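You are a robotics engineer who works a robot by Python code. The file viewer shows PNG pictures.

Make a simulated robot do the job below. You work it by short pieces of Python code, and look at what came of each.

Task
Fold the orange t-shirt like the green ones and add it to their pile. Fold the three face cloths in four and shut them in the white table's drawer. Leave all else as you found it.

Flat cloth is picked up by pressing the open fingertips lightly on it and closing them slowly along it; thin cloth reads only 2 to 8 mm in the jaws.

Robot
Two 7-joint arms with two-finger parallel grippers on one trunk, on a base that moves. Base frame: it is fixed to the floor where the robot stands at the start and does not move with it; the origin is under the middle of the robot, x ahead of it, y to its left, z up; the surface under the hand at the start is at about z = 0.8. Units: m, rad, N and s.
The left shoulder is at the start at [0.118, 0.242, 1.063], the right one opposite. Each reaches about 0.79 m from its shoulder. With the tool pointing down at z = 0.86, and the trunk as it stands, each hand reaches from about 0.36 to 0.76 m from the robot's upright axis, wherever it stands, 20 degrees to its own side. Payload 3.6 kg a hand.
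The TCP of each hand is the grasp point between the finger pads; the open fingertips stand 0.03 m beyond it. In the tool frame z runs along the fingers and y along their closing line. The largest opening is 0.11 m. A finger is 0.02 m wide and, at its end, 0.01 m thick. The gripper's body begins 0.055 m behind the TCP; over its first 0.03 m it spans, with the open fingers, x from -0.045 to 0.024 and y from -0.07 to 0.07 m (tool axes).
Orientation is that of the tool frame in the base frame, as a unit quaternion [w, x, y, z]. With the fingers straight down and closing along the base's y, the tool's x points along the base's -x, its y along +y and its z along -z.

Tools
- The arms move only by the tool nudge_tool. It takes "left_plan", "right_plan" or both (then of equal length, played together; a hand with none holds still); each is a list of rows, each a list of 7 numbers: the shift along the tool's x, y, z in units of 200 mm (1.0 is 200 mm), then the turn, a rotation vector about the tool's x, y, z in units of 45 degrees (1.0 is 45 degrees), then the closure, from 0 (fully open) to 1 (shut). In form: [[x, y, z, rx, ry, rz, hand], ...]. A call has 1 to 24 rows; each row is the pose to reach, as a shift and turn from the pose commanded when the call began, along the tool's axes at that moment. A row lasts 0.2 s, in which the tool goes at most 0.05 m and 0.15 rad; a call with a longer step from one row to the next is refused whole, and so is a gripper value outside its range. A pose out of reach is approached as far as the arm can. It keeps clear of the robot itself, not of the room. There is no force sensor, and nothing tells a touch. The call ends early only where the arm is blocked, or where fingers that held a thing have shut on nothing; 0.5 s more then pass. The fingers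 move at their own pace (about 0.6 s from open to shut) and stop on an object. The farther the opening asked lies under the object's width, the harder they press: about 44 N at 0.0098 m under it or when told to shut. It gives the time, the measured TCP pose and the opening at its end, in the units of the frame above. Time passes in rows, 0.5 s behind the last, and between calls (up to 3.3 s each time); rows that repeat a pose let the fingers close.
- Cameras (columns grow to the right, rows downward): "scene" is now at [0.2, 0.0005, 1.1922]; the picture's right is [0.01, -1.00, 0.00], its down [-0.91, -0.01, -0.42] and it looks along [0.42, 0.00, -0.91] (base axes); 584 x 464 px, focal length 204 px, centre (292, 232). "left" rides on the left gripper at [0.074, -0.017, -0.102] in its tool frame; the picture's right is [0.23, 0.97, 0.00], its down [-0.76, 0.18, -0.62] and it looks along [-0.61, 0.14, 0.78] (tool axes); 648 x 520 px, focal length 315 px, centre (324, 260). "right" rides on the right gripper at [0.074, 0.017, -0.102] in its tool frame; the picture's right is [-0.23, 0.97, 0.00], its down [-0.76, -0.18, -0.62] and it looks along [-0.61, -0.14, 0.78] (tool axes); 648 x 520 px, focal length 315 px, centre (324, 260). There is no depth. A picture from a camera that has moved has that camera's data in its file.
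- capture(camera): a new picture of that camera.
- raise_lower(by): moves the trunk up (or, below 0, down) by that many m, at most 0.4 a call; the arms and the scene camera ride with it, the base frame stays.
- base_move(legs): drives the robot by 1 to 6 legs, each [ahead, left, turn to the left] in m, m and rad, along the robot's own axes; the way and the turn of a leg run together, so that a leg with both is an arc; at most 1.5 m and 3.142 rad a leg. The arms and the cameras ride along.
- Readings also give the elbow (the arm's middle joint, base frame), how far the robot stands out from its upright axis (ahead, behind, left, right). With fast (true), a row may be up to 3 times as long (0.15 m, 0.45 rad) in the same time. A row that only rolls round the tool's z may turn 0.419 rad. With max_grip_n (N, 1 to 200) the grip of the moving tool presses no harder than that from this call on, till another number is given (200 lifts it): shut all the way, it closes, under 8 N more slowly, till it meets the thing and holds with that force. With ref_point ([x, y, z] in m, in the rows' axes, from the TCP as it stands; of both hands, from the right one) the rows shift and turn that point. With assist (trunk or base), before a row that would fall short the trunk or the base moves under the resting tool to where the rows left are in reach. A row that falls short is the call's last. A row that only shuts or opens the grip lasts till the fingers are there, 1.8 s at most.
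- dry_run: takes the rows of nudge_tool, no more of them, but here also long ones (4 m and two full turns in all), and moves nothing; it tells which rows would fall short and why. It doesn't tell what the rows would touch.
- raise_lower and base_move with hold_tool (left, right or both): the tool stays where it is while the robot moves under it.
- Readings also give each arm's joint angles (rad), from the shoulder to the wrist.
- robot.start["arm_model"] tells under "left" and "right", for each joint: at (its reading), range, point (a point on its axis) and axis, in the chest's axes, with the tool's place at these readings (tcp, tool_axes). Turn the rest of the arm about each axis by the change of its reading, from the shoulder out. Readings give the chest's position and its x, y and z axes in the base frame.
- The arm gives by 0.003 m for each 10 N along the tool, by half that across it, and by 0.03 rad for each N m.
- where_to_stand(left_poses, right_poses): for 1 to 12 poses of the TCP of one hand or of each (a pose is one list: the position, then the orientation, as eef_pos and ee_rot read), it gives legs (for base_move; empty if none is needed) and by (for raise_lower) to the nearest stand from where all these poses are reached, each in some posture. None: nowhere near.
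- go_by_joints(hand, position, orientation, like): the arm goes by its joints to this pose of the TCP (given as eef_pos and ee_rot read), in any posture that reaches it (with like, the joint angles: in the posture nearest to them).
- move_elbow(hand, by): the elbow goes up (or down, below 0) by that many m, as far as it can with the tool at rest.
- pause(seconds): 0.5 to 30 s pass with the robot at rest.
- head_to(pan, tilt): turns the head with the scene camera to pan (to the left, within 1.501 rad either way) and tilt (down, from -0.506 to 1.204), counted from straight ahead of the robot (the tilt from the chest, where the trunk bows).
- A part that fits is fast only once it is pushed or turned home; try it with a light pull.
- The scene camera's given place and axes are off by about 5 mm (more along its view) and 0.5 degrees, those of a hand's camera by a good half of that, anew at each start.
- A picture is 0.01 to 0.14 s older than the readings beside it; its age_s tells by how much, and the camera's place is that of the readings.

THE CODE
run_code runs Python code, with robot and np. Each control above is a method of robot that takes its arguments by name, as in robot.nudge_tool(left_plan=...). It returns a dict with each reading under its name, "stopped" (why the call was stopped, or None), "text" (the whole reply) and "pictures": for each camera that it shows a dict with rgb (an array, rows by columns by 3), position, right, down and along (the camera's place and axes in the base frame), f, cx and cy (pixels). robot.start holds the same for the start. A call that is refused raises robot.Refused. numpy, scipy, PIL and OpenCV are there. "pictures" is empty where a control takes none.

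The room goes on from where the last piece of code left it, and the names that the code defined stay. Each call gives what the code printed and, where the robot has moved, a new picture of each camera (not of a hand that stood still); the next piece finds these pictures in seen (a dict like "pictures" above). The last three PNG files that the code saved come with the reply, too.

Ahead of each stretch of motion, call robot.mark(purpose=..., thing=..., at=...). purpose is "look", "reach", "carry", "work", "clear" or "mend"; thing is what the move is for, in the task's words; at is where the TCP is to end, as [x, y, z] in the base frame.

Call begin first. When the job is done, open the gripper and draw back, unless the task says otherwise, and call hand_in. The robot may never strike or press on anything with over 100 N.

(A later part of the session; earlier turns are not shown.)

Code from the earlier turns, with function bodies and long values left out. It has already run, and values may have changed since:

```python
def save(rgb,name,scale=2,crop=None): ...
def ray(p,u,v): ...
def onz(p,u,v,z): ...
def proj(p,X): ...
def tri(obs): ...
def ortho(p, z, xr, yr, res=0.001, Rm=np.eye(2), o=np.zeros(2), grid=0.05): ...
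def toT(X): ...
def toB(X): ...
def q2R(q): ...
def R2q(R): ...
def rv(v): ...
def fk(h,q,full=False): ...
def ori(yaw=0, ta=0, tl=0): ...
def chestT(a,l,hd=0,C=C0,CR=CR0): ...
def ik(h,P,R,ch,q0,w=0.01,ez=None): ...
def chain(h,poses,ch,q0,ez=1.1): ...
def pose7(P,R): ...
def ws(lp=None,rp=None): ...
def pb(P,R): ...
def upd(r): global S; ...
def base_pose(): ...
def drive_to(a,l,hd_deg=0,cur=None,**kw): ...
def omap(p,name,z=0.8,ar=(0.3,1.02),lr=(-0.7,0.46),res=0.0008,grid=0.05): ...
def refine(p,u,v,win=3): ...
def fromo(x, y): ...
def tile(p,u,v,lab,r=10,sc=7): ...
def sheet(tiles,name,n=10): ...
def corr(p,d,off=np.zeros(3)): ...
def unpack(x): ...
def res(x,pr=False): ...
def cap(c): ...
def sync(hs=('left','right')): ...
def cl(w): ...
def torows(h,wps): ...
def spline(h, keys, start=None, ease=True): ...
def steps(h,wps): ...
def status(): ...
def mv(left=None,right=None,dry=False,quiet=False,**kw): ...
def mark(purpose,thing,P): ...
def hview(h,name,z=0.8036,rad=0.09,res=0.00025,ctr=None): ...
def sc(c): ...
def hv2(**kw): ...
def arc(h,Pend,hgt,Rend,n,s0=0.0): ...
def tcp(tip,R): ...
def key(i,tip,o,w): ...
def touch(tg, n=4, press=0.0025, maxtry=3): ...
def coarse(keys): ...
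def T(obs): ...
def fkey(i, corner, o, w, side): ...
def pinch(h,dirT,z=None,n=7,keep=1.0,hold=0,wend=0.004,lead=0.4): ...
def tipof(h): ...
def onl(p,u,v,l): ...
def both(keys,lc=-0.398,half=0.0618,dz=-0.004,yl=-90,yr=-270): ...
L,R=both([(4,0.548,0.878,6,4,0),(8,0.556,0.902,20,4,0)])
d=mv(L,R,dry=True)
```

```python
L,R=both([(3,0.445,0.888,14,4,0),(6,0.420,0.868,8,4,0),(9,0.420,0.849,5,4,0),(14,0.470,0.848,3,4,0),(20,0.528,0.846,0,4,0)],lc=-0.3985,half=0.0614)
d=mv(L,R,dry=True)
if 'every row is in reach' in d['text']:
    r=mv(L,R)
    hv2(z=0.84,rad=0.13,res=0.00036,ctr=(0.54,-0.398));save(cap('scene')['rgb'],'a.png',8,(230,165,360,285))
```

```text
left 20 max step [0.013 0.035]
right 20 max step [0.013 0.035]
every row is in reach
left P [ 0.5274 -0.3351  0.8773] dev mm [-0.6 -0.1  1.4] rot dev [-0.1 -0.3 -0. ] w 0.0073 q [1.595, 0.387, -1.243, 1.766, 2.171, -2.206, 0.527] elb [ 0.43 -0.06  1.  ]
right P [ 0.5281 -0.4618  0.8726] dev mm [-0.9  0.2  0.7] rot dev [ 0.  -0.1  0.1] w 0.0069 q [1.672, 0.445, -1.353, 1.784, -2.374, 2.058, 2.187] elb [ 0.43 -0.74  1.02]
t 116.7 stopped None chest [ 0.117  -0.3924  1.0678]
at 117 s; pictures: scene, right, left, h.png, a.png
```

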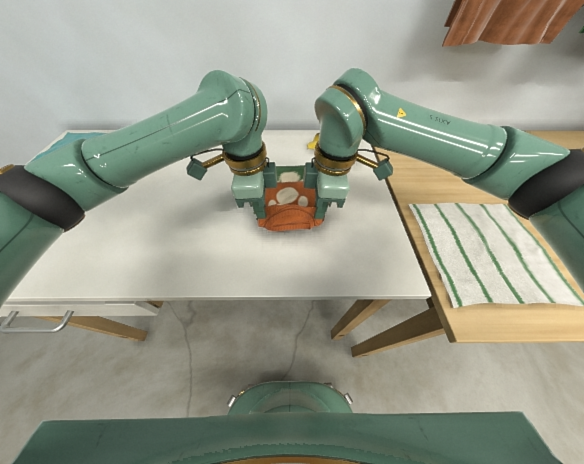

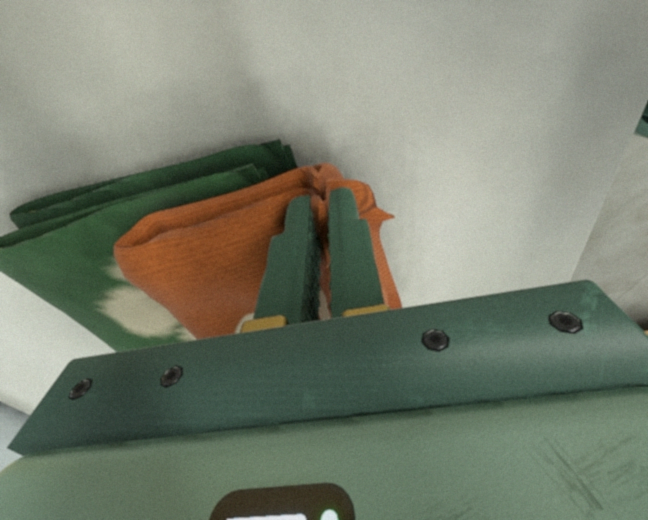

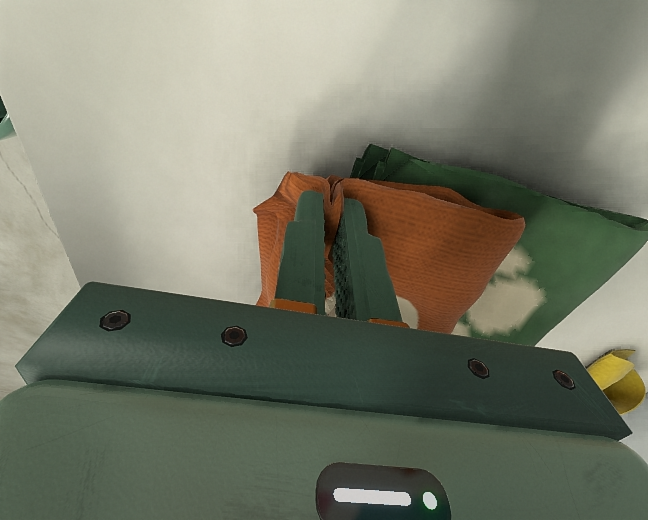

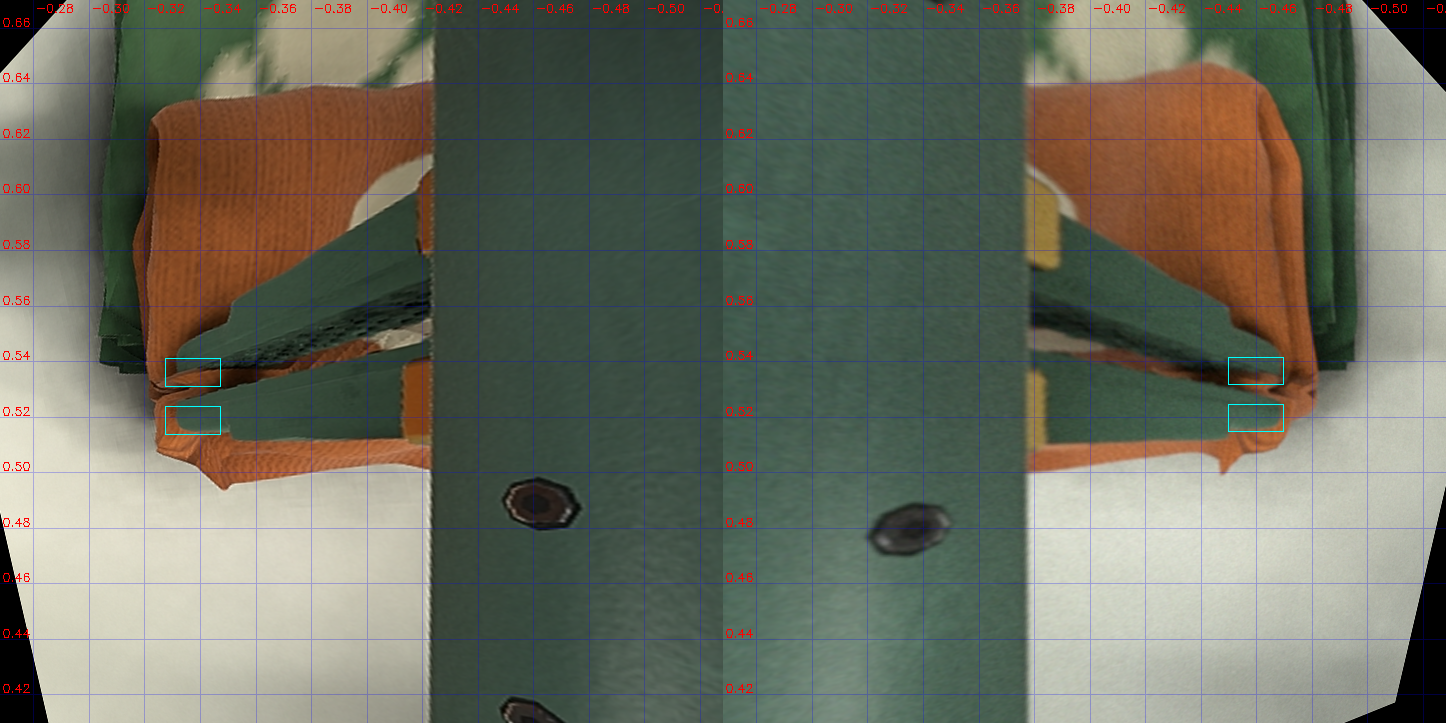

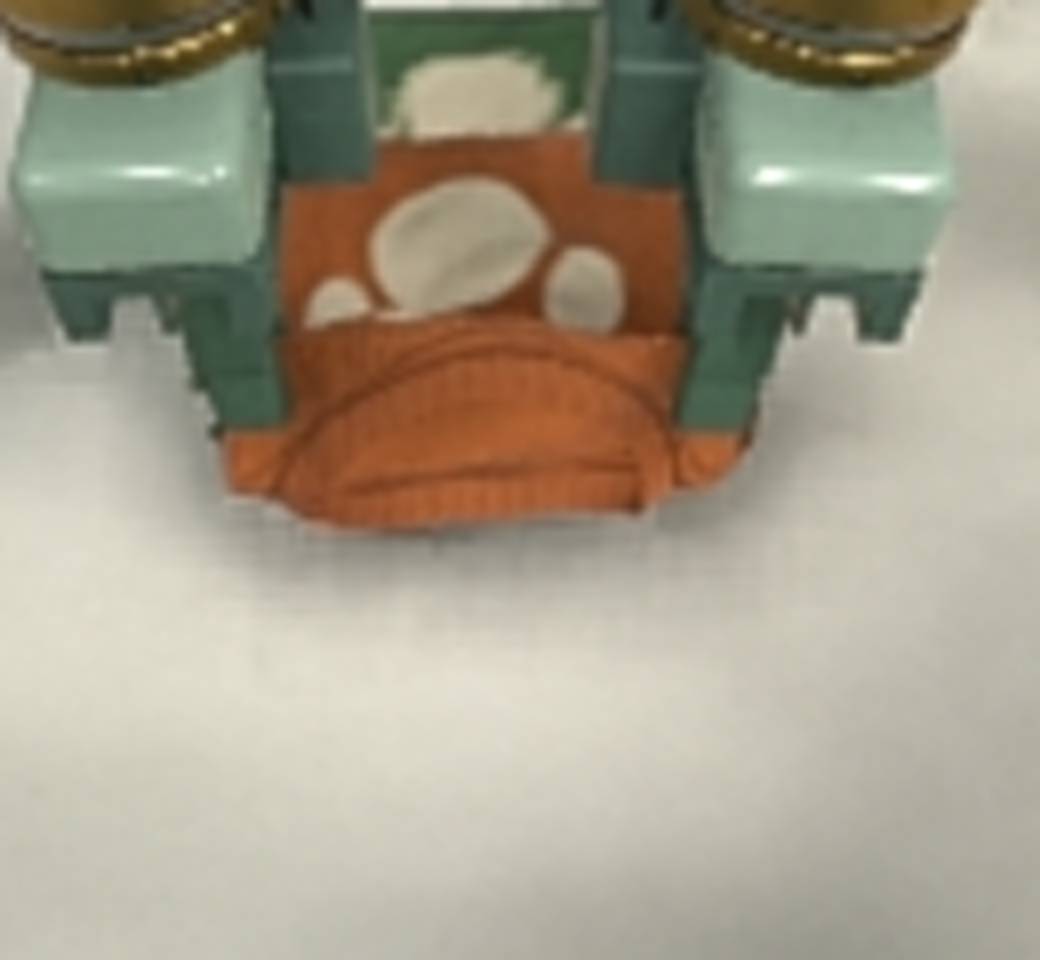

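```python
L,R=both([(3,0.520,0.872,0,4,0),(9,0.555,0.925,-20,10,0)],lc=-0.3985,half=0.0614)
d=mv(L,R,dry=True)
if 'every row is in reach' in d['text']:
    mark("mend","orange t-shirt and the shifted green pile",(0.66,-0.336,0.95))
    r=mv(L,R)
    r=drive_to(0.125,-0.396,0); sync()
    tl0,tr0=tipof('left'),tipof('right');print(tl0,tr0)
    ps,pl,pr=cap('scene'),cap('left'),cap('right')
    save(pl['rgb'],'b.png',2.5,(100,0,560,330));save(pr['rgb'],'c.png',2.5,(80,0,540,330));omap(ps,'o0.png',z=0.828,ar=(0.42,0.8),lr=(-0.56,-0.22),res=0.0004,grid=0.02)
```

```text
left 9 max step [0.014 0.061]
right 9 max step [0.014 0.061]
every row is in reach
left P [ 0.5652 -0.3323  0.9535] dev mm [ 0.  -0.3  0.8] rot dev [ 0.3 -0.2  0.1] w 0.0073 q [1.817, 0.284, -1.281, 1.257, 2.747, -2.381, 0.391] elb [ 0.44 -0.09  1.06]
right P [ 0.5656 -0.4649  0.9488] dev mm [-0.6  0.1  0.1] rot dev [-0.1 -0.3 -0.2] w 0.0066 q [1.854, 0.333, -1.363, 1.285, -2.068, 2.288, 1.775] elb [ 0.44 -0.71  1.07]
t 120.2 stopped None chest [ 0.1174 -0.3924  1.0674]
stopped None pos [ 0.1205 -0.3936  0.    ] hd -0.01898762875269844
[ 0.6626 -0.3374  0.9258] [ 0.6635 -0.4598  0.9214]
at 123 s; pictures: scene, right, left, b.png, c.png, o0.png
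```

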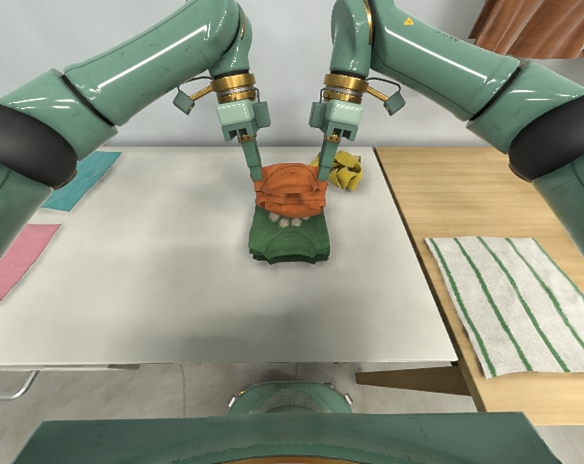

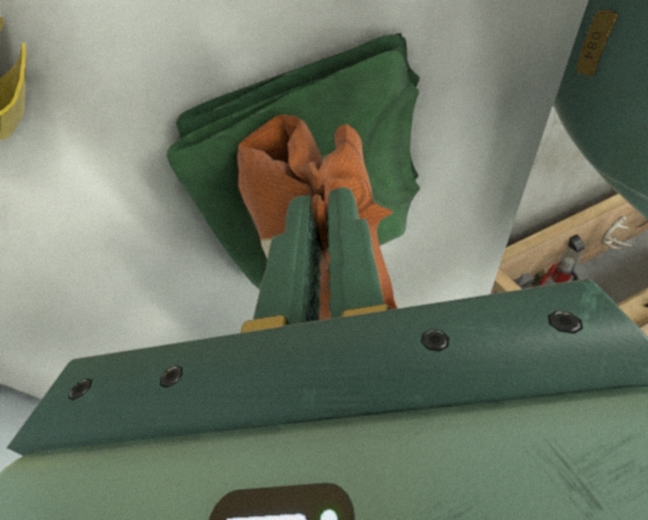

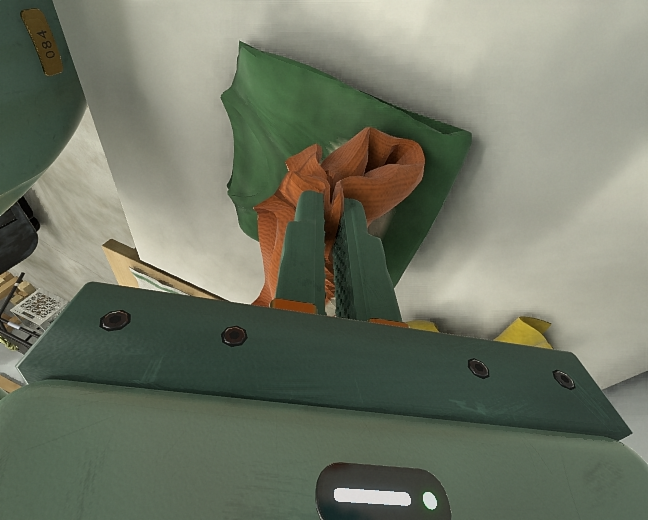

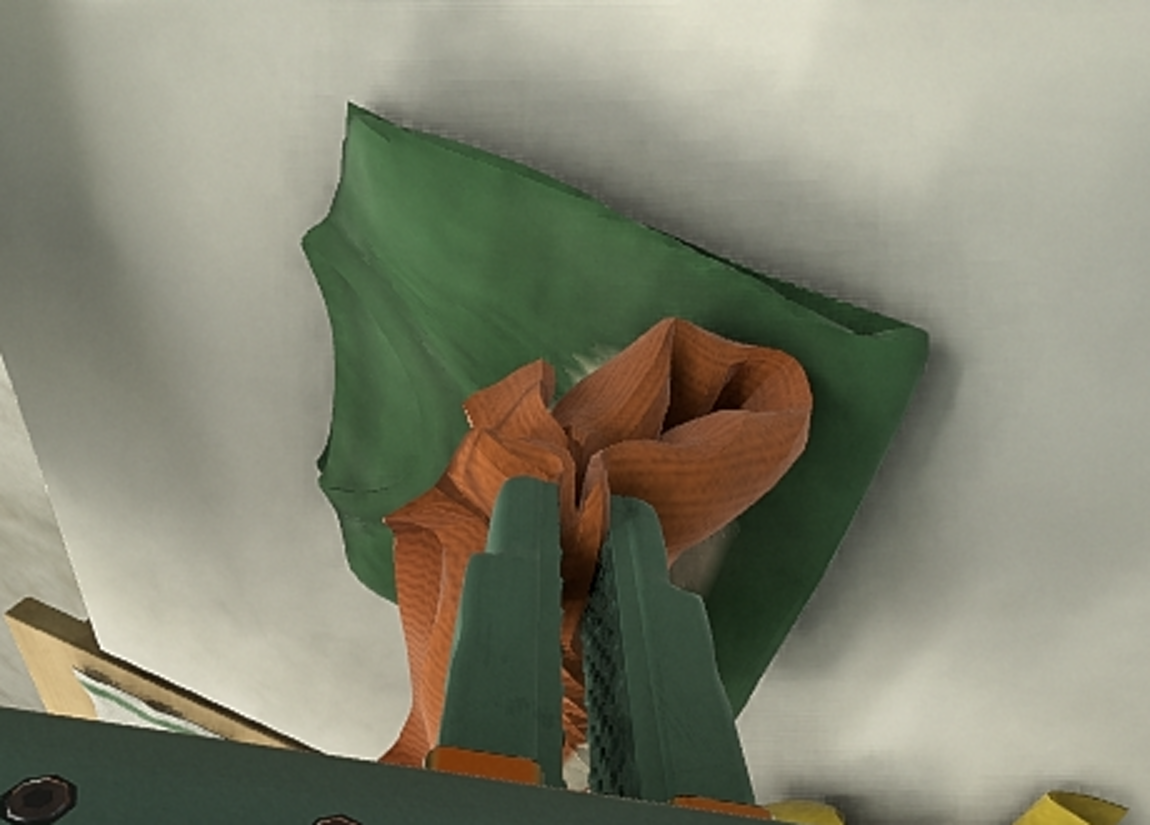

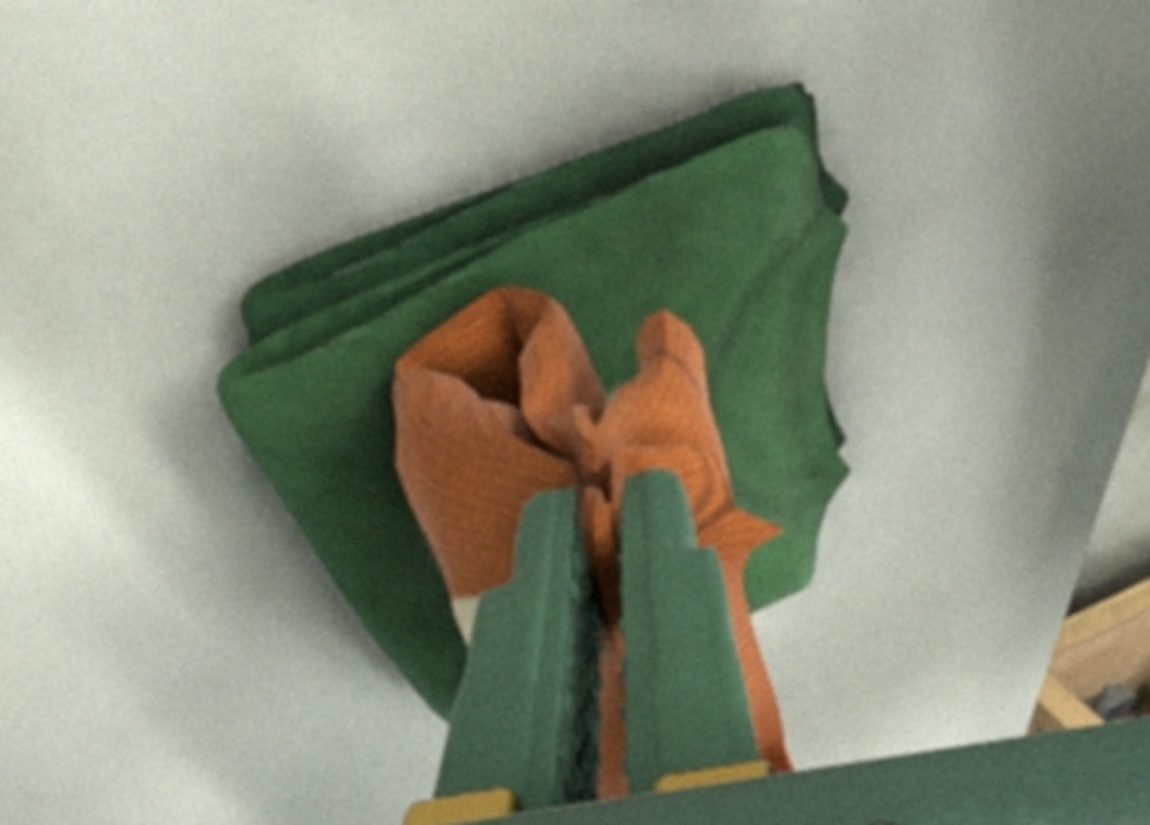

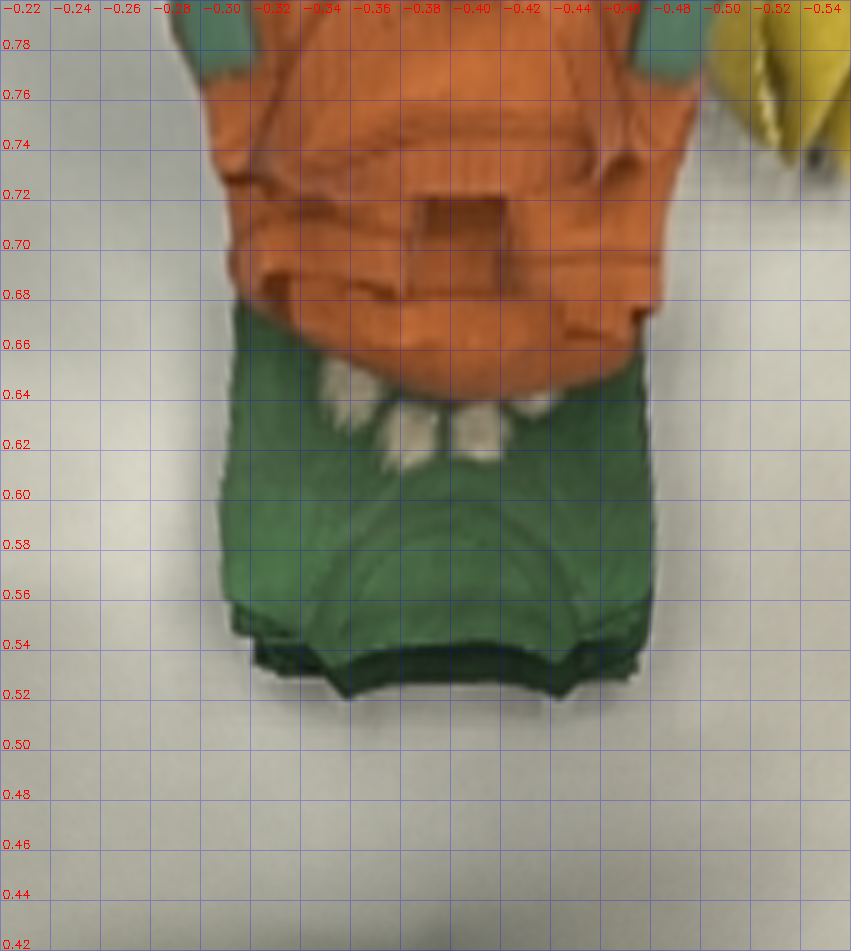

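```python
save(ps['rgb'],'a.png',10,(240,150,345,270))
print('tips',tl0,tr0)
for l_ in(-0.325,-0.335): print('L hem',onl(pl,316,144,l_),onl(pl,286,161,l_-0.02),'belly',onl(pl,369,127,l_+0.01),'fold',onl(pl,420,150,l_+0.012))
for l_ in(-0.47,-0.46): print('R hem',onl(pr,346,125,l_),'belly',onl(pr,285,115,l_),'fold',onl(pr,239,145,l_))
print(T([(pr,346,125),(ps,*proj(ps,toB([0.676,-0.484,0.828])))]))
print(T([(pl,316,144),(ps,*proj(ps,toB([0.69,-0.314,0.828])))]))
```

```text
tips [ 0.6626 -0.3374  0.9258] [ 0.6635 -0.4598  0.9214]
L hem [ 0.6416 -0.325   0.8918] [ 0.624  -0.345   0.8863] belly [ 0.6629 -0.315   0.8732] fold [ 0.6922 -0.313   0.8819]
L hem [ 0.6361 -0.335   0.8736] [ 0.6178 -0.355   0.8711] belly [ 0.6596 -0.325   0.8498] fold [ 0.6929 -0.323   0.8591]
R hem [ 0.6297 -0.47    0.8724] belly [ 0.6531 -0.47    0.8309] fold [ 0.6873 -0.47    0.8472]
R hem [ 0.6222 -0.46    0.8527] belly [ 0.6486 -0.46    0.8061] fold [ 0.6869 -0.46    0.8243]
(array([ 0.6314, -0.4724,  0.877 ]), [array([ 0. , -0.2]), array([-0., -0.])])
(array([ 0.6384, -0.3278,  0.8836]), [array([-0.6, -3.3]), array([ 0.7, -0.5])])
at 123 s; pictures: a.png
```

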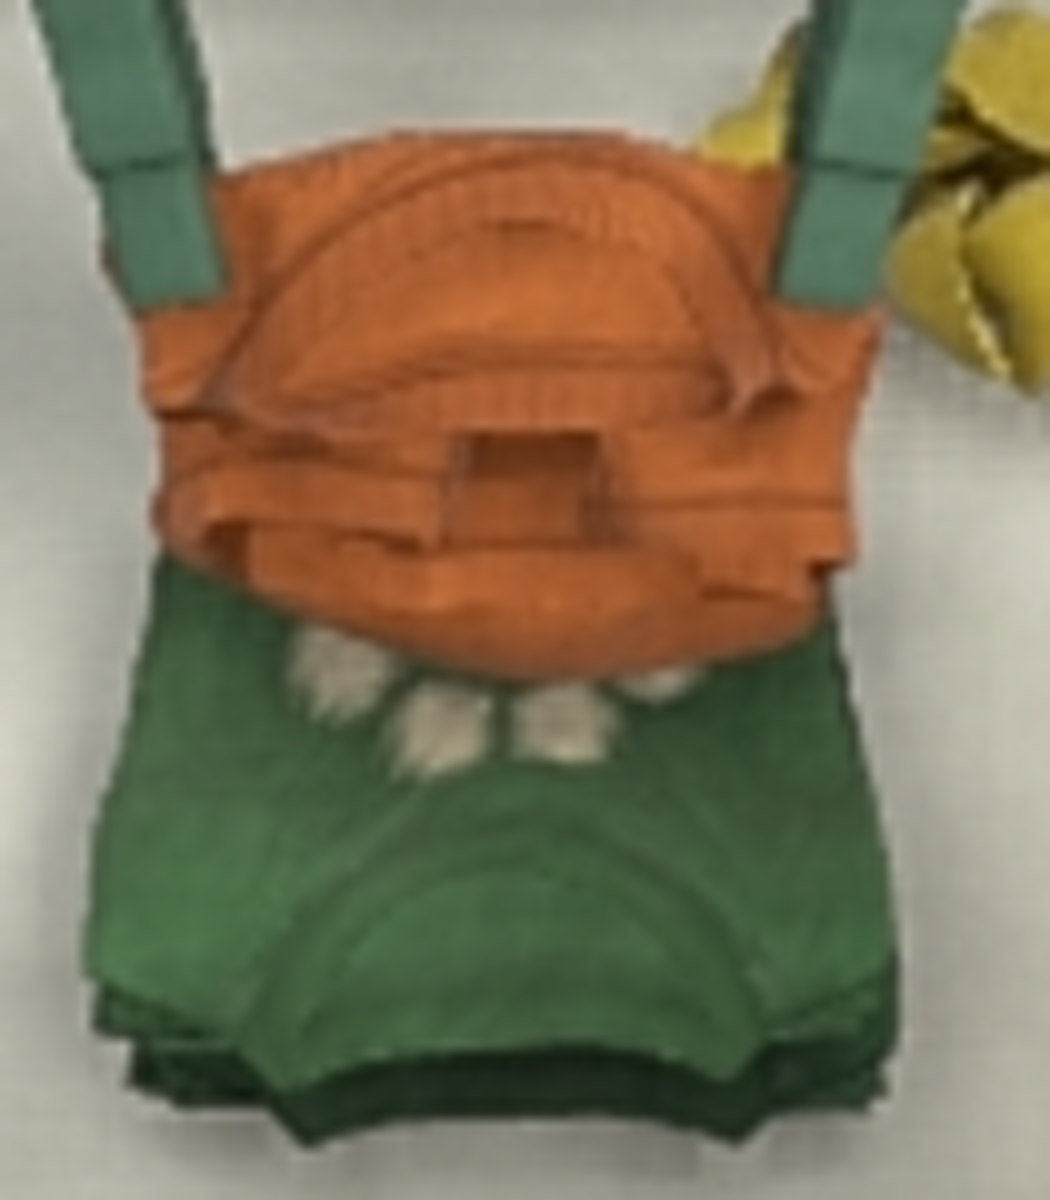

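```python
for t1,t2 in((-20,-32),(-15,-28),(-10,-22)):
    L,R=both([(4,0.700,0.918,t1,10,0),(7,0.683,0.901,t1,10,0),(10,0.650,0.890,(t1+t2)/2,10,0),(13,0.616,0.881,t2,10,0),(15,0.622,0.870,t2,10,0),(18,0.640,0.856,t2,10,0),(21,0.650,0.845,t2*0.8,8,0)],lc=-0.396,half=0.0614)
    d=mv(L,R,dry=True)
    if 'every row is in reach' in d['text']:
        print(t1,t2)
        mark("mend","orange t-shirt (onto the green pile)",L[-1][0])
        r=mv(L,R)
        hv2(z=0.84,rad=0.13,res=0.00036,ctr=(0.63,-0.398));save(cap('scene')['rgb'],'a.png',10,(240,160,345,275))
        break
```

```text
left 21 max step [0.013 0.039]
right 21 max step [0.013 0.039]
every row is in reach
-20 -32
left P [ 0.6621 -0.3308  0.8736] dev mm [-0.9 -0.3  1.8] rot dev [-0.1  0.1  0.1] w 0.0073 q [1.67, 0.269, -1.325, 1.222, 2.655, -2.327, 0.297] elb [ 0.55 -0.1   1.01]
right P [ 0.663  -0.4613  0.8695] dev mm [-1.   0.2  1.7] rot dev [ 0.   0.1 -0.1] w 0.0066 q [1.723, 0.298, -1.435, 1.229, -2.054, 2.217, 1.761] elb [ 0.55 -0.7   1.03]
t 127.8 stopped None chest [ 0.2236 -0.3924  1.0676]
at 128 s; pictures: scene, right, left, h.png, a.png
```

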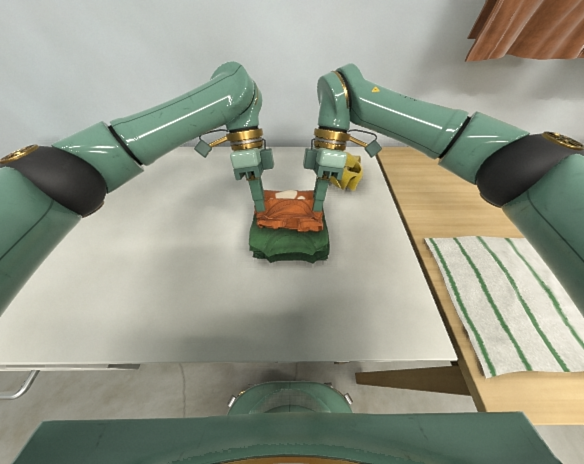

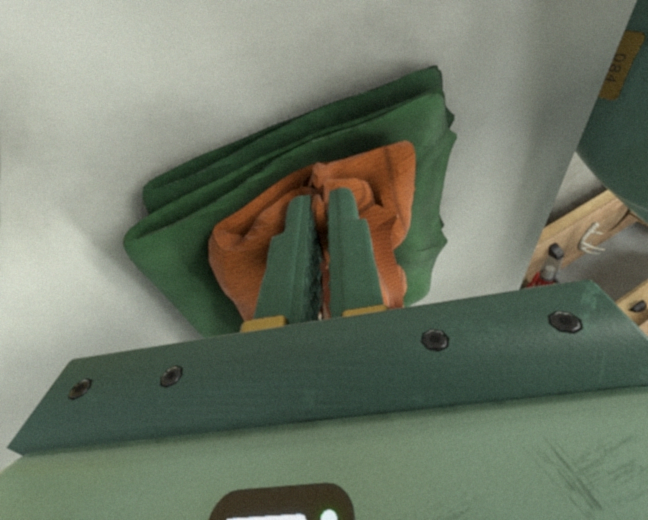

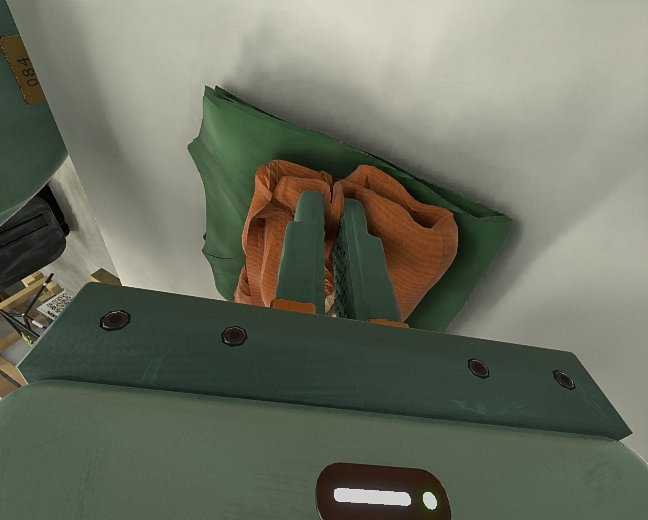

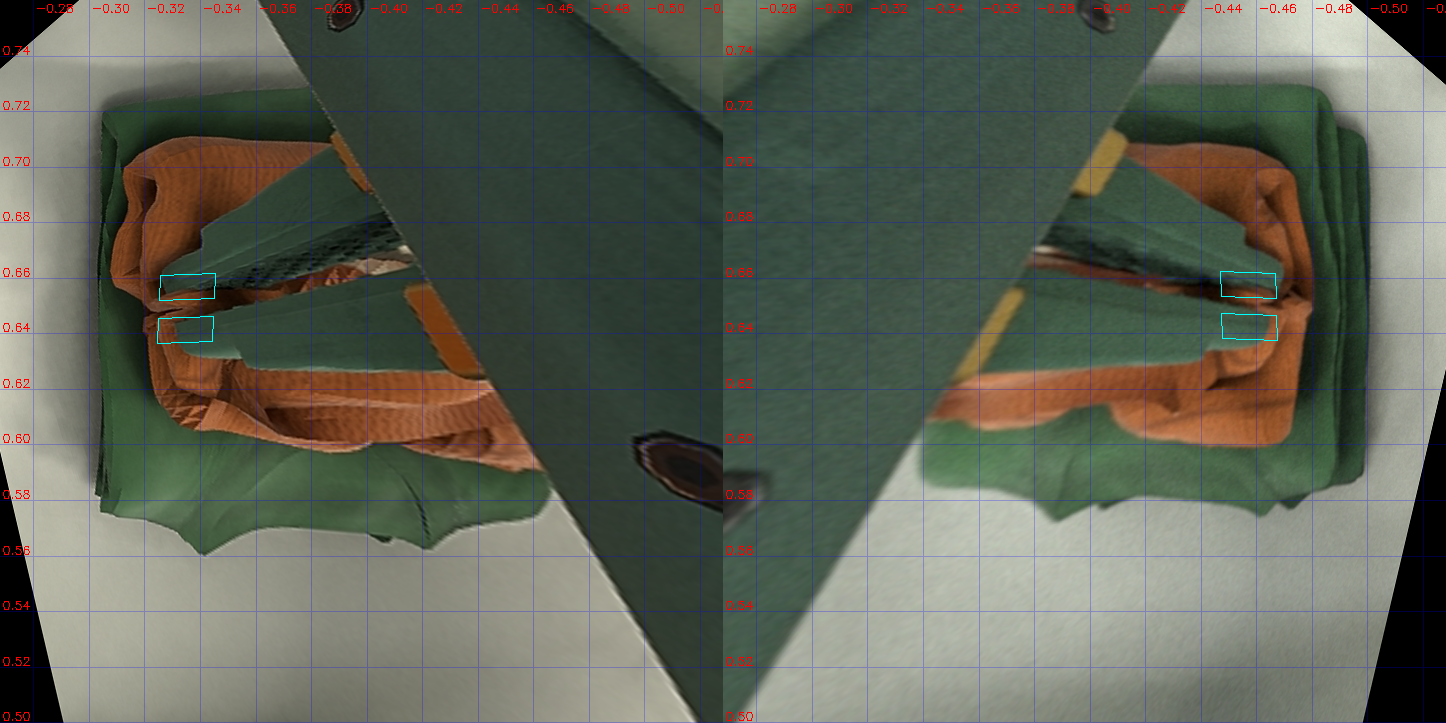

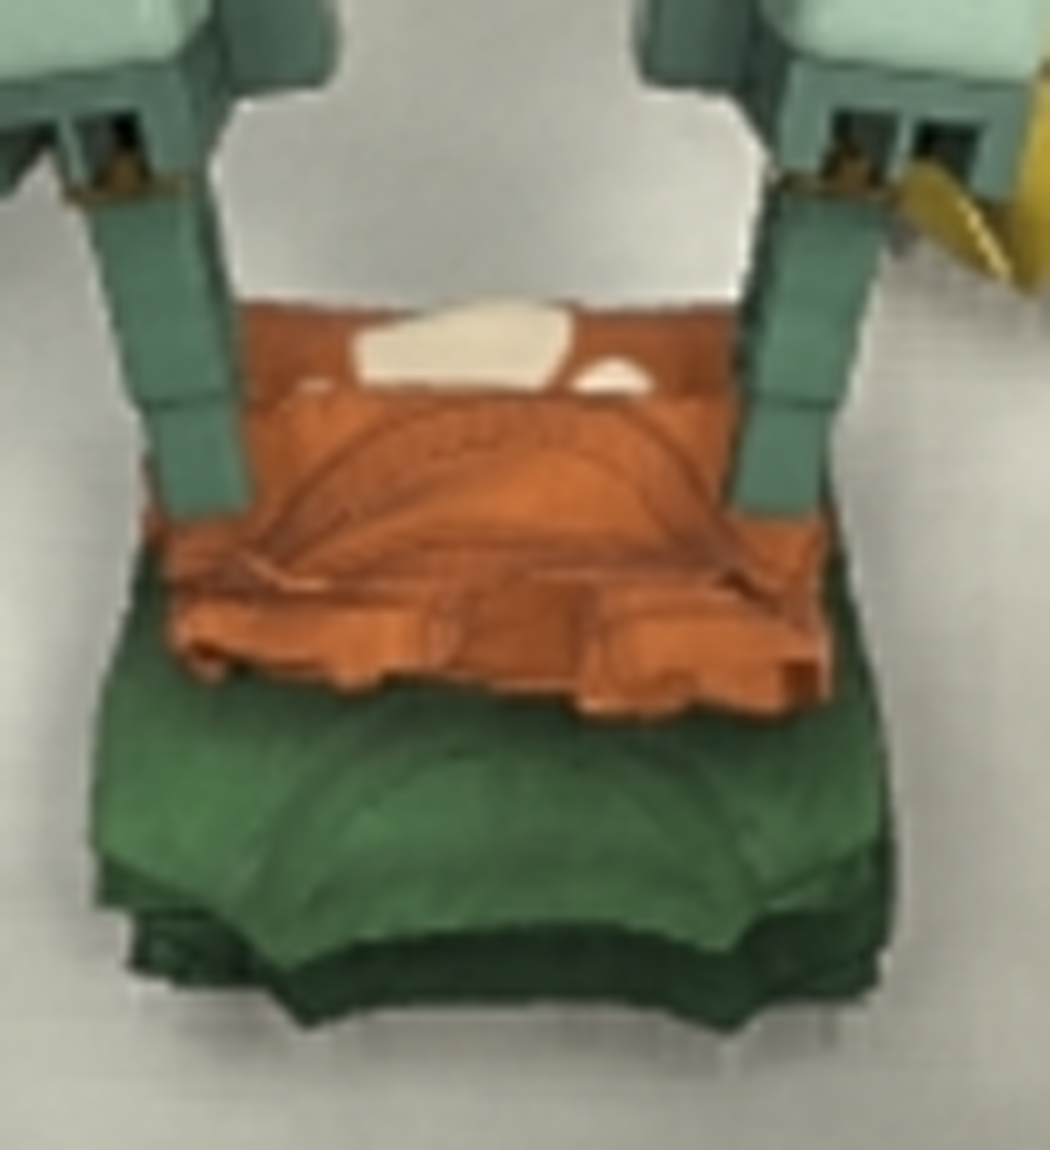

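```python
L,R=both([(5,0.630,0.846,-15,7,0),(10,0.612,0.845,0,4,0)],lc=-0.396,half=0.0618)
d=mv(L,R,dry=True)
if 'every row is in reach' in d['text']:
    r=mv(L,R)
    hv2(z=0.84,rad=0.13,res=0.00036,ctr=(0.63,-0.398));save(cap('scene')['rgb'],'a.png',10,(240,170,345,285))
```

```text
left 10 max step [0.006 0.053]
right 10 max step [0.006 0.053]
every row is in reach
left P [ 0.6118 -0.3317  0.8759] dev mm [-0.2  0.4  1. ] rot dev [-0.1  0.2 -0. ] w 0.0073 q [1.639, 0.431, -1.311, 1.864, 2.18, -2.126, 0.557] elb [ 0.53 -0.05  1.01]
right P [ 0.6127 -0.4593  0.8724] dev mm [-0.3  0.6  1.5] rot dev [ 0.2 -0.2 -0. ] w 0.0063 q [1.681, 0.464, -1.372, 1.878, -2.353, 2.04, 2.279] elb [ 0.53 -0.75  1.02]
t 130.7 stopped None chest [ 0.2242 -0.392   1.0674]
at 132 s; pictures: scene, right, left, h.png, a.png
```

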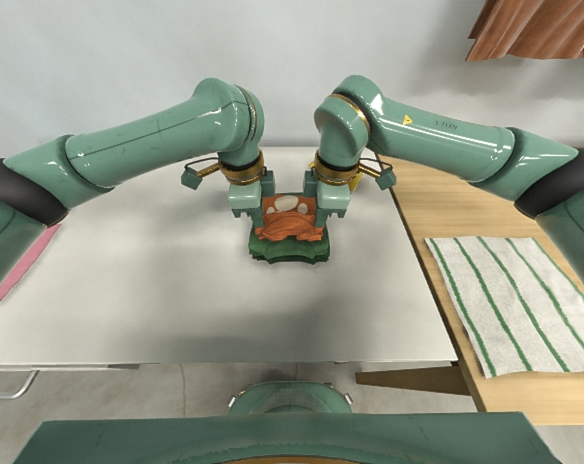

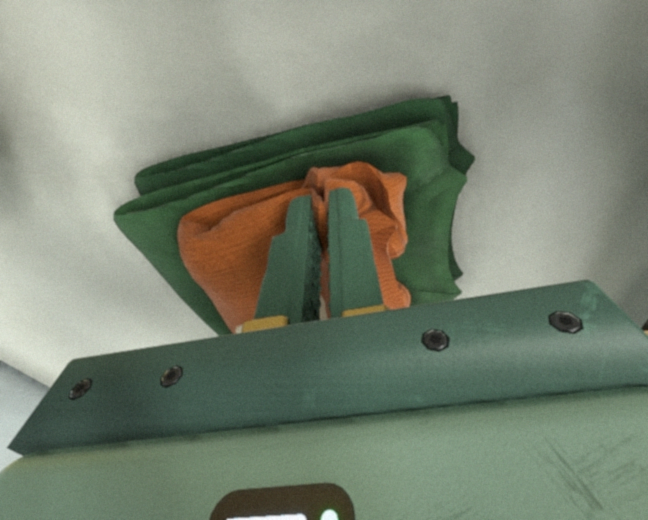

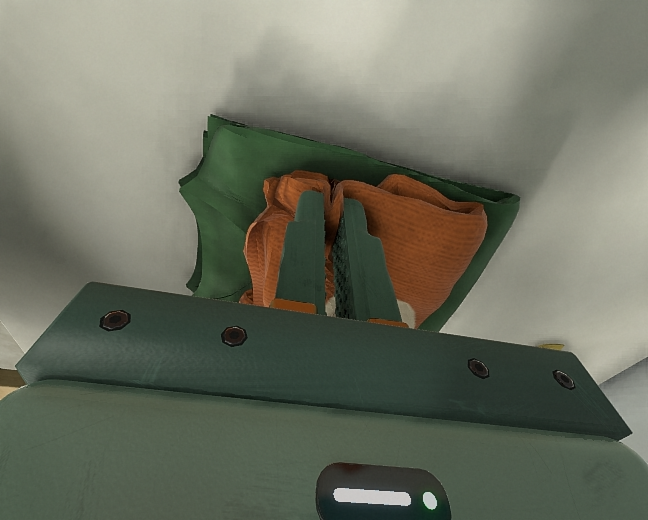

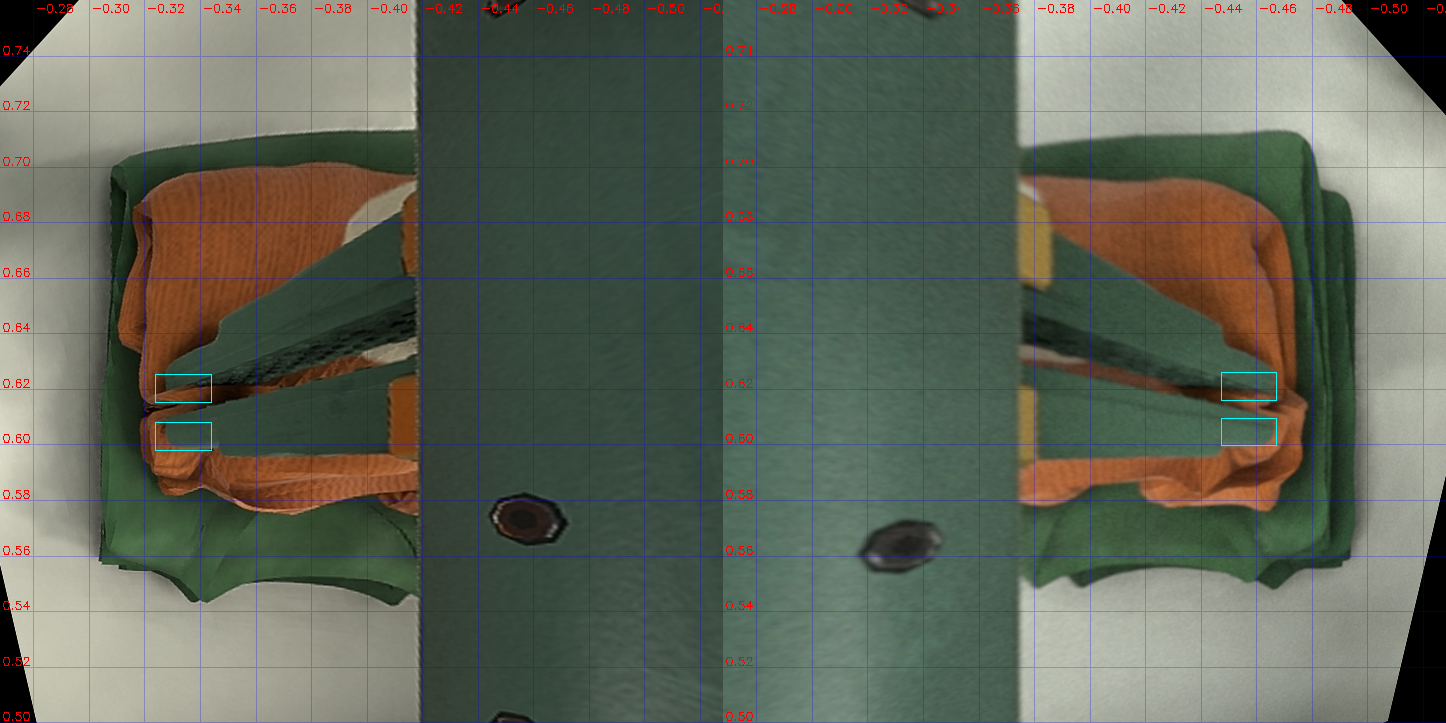

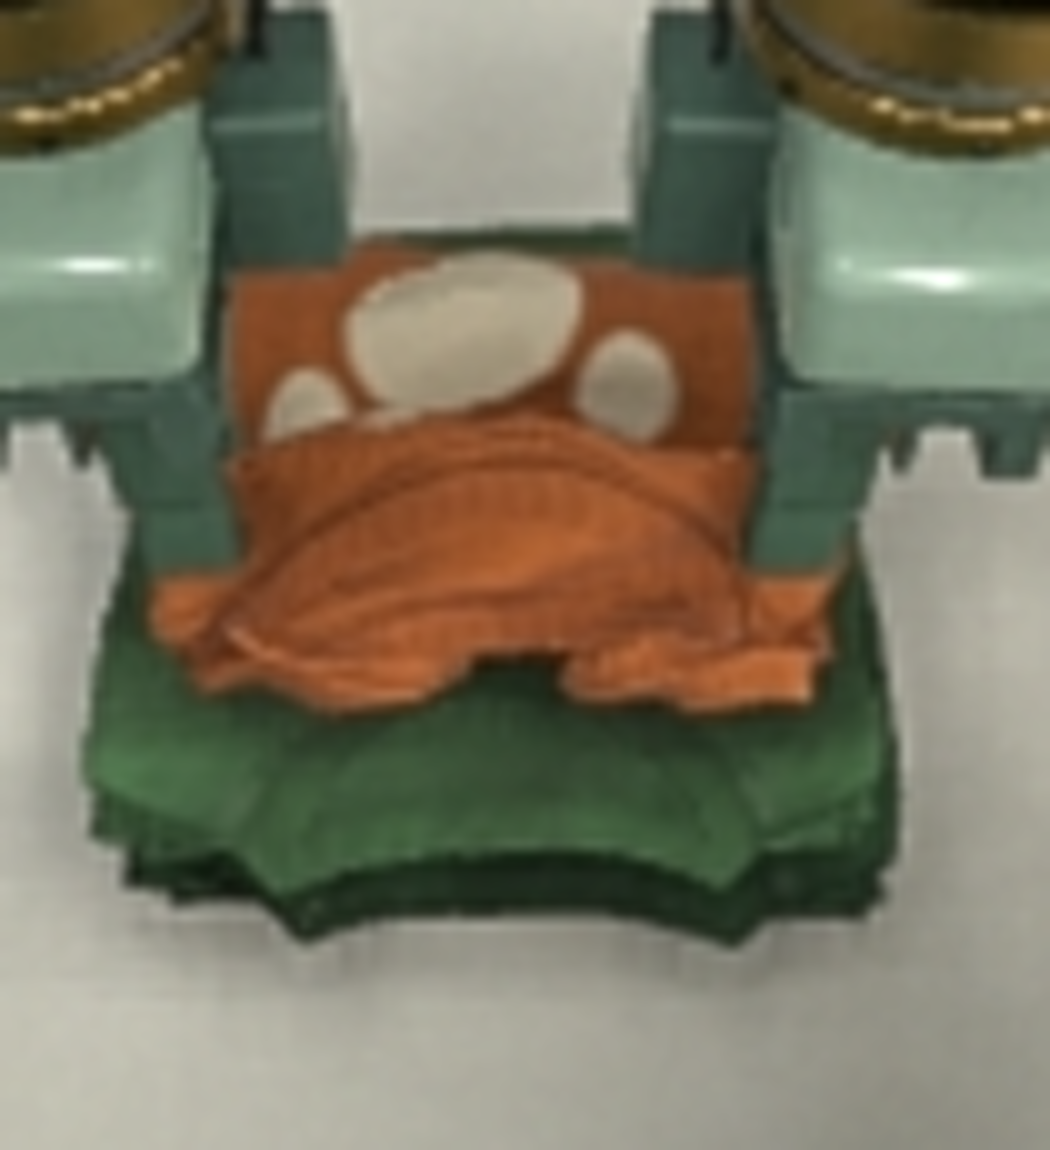

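```python
L,R=both([(4,0.590,0.847,0,4,0),(7,0.572,0.845,0,4,0),(10,0.570,0.838,0,4,0)],lc=-0.396,half=0.0618)
d=mv(L,R,dry=True)
if 'every row is in reach' in d['text']:
    mark("mend","green pile (back to its place)",(0.48,-0.336,0.868))
    r=mv(L,R)
    hv2(z=0.84,rad=0.13,res=0.00036,ctr=(0.61,-0.398));ps=cap('scene');omap(ps,'o0.png',z=0.828,ar=(0.42,0.8),lr=(-0.56,-0.22),res=0.0004,grid=0.02)
```

```text
left 10 max step [0.007 0.   ]
right 10 max step [0.007 0.   ]
every row is in reach
left P [ 0.5701 -0.3326  0.8694] dev mm [ 0.1 -0.5  1.5] rot dev [-0.1  0.2 -0. ] w 0.0073 q [1.641, 0.463, -1.354, 2.026, 2.166, -2.082, 0.67] elb [ 0.53 -0.04  1.01]
right P [ 0.5707 -0.4597  0.8655] dev mm [-0.3  0.2  1.6] rot dev [ 0.3 -0.1 -0. ] w 0.0063 q [1.623, 0.487, -1.347, 2.039, -2.403, 2.082, 2.381] elb [ 0.53 -0.76  1.  ]
t 134.0 stopped None chest [ 0.224  -0.3922  1.0675]
at 135 s; pictures: scene, right, left, h.png, o0.png
```

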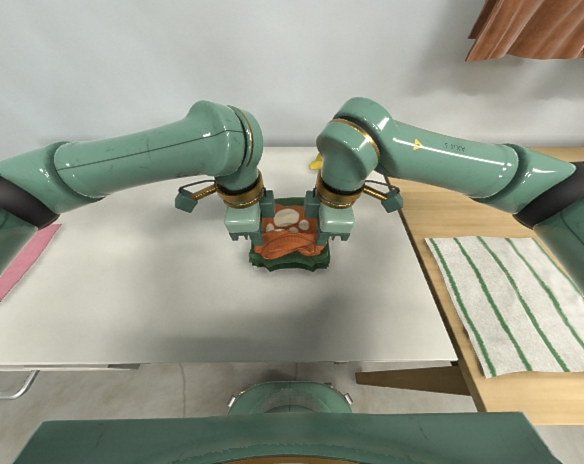

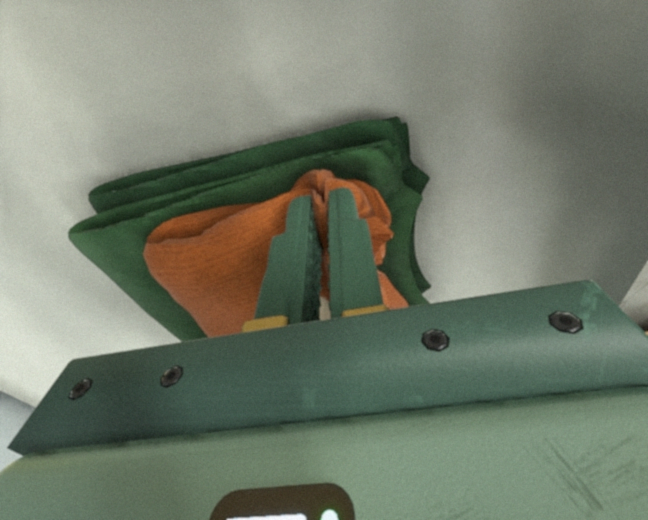

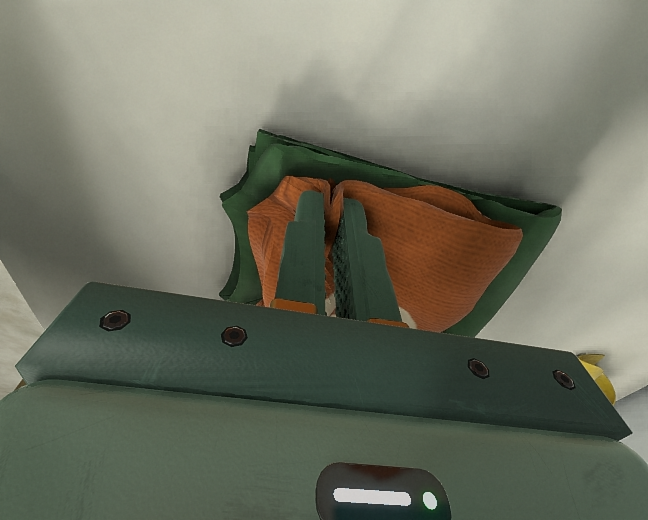

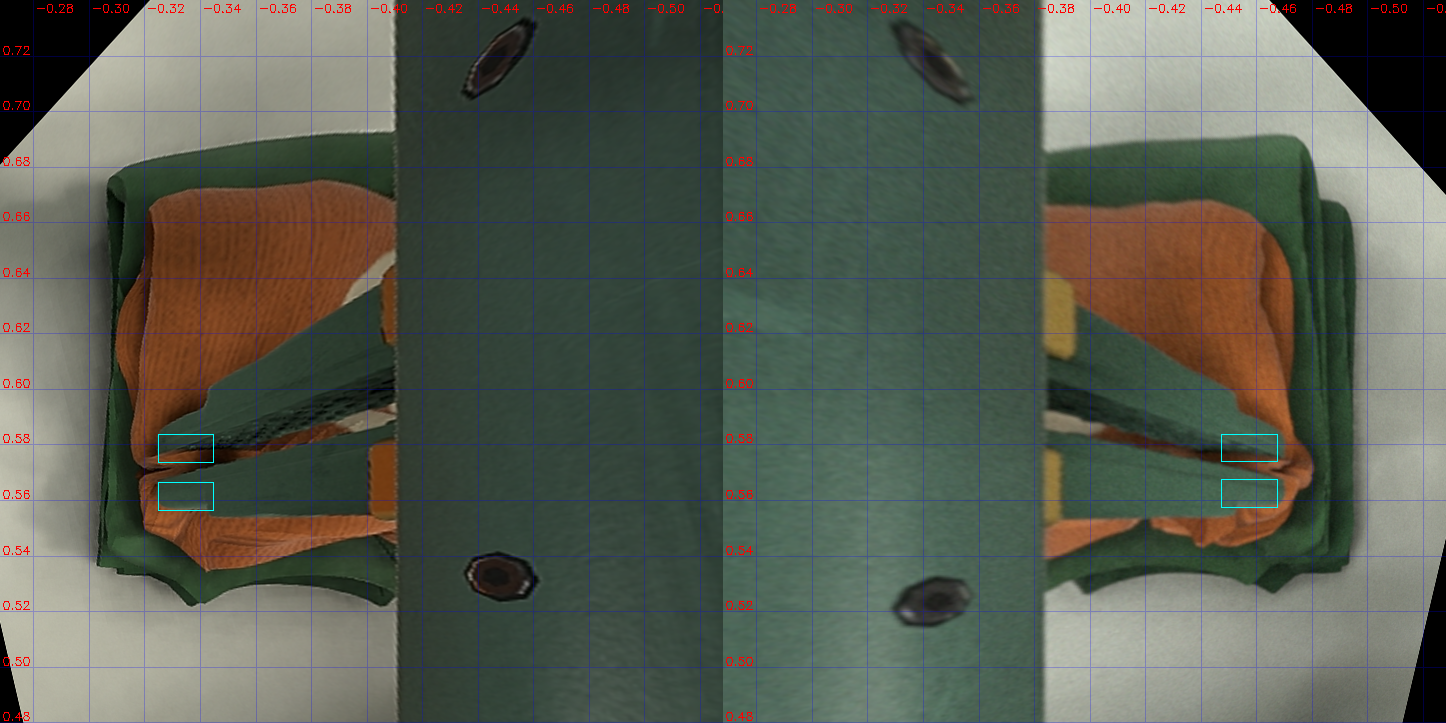

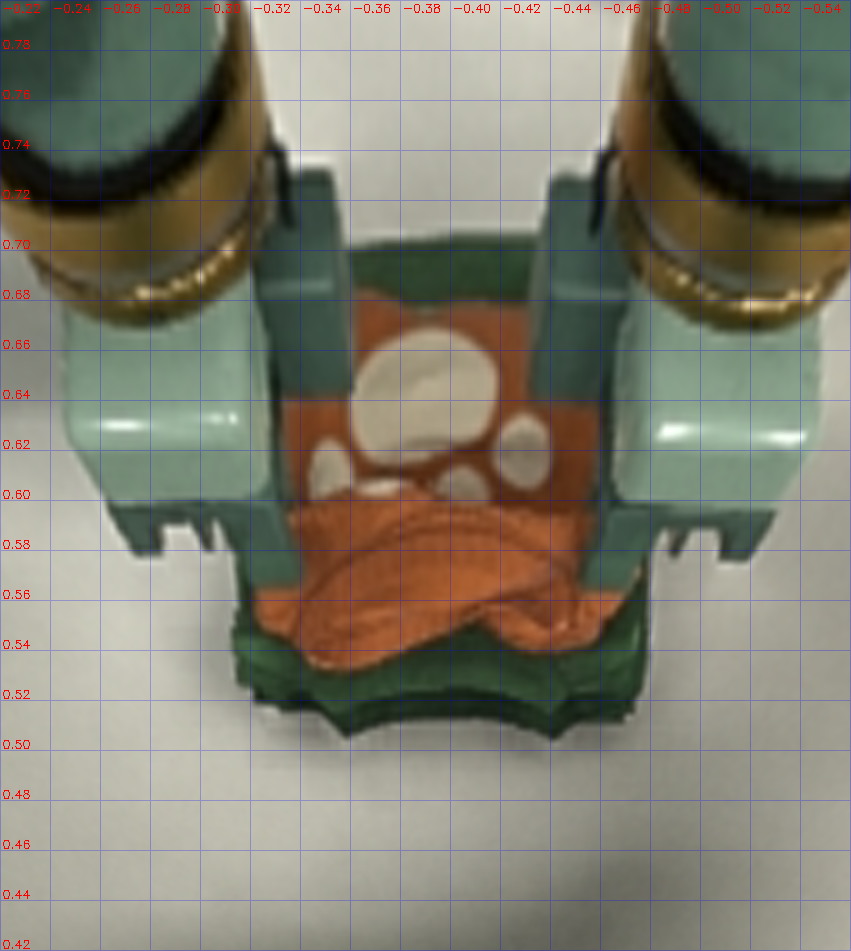

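```python
L,R=both([(2,0.568,0.835,0,4,0),(12,0.494,0.835,0,4,0)],lc=-0.397,half=0.0618)
L2,R2=both([(2,0.568,0.835,0,4,0),(12,0.494,0.835,0,4,0),(13,0.494,0.840,0,4,0),(15,0.484,0.842,0,4,0.028),(19,0.470,0.843,-4,4,0.056),(24,0.475,0.885,-4,4,0.056)],lc=-0.397,half=0.0618)
d=mv(L2,R2,dry=True)
if 'every row is in reach' in d['text']:
    r=mv(L,R)
    ps=cap('scene');omap(ps,'o0.png',z=0.828,ar=(0.38,0.72),lr=(-0.56,-0.22),res=0.0004,grid=0.02)
```

```text
left 24 max step [0.012 0.017]
right 24 max step [0.012 0.017]
every row is in reach
left P [ 0.4947 -0.3332  0.8669] dev mm [ 0.7 -0.1  2. ] rot dev [-0.2 -0.1 -0. ] w 0.0073 q [1.667, 0.468, -1.421, 2.286, 2.155, -2.039, 0.909] elb [ 0.53 -0.04  1.01]
right P [ 0.4954 -0.4603  0.8632] dev mm [0.4 0.6 2.3] rot dev [ 0.5 -0.4 -0. ] w 0.0063 q [1.573, 0.492, -1.342, 2.307, -2.454, 2.143, 2.597] elb [ 0.52 -0.76  0.99]
t 137.9 stopped None chest [ 0.2239 -0.3921  1.0676]
at 138 s; pictures: scene, right, left, o0.png
```

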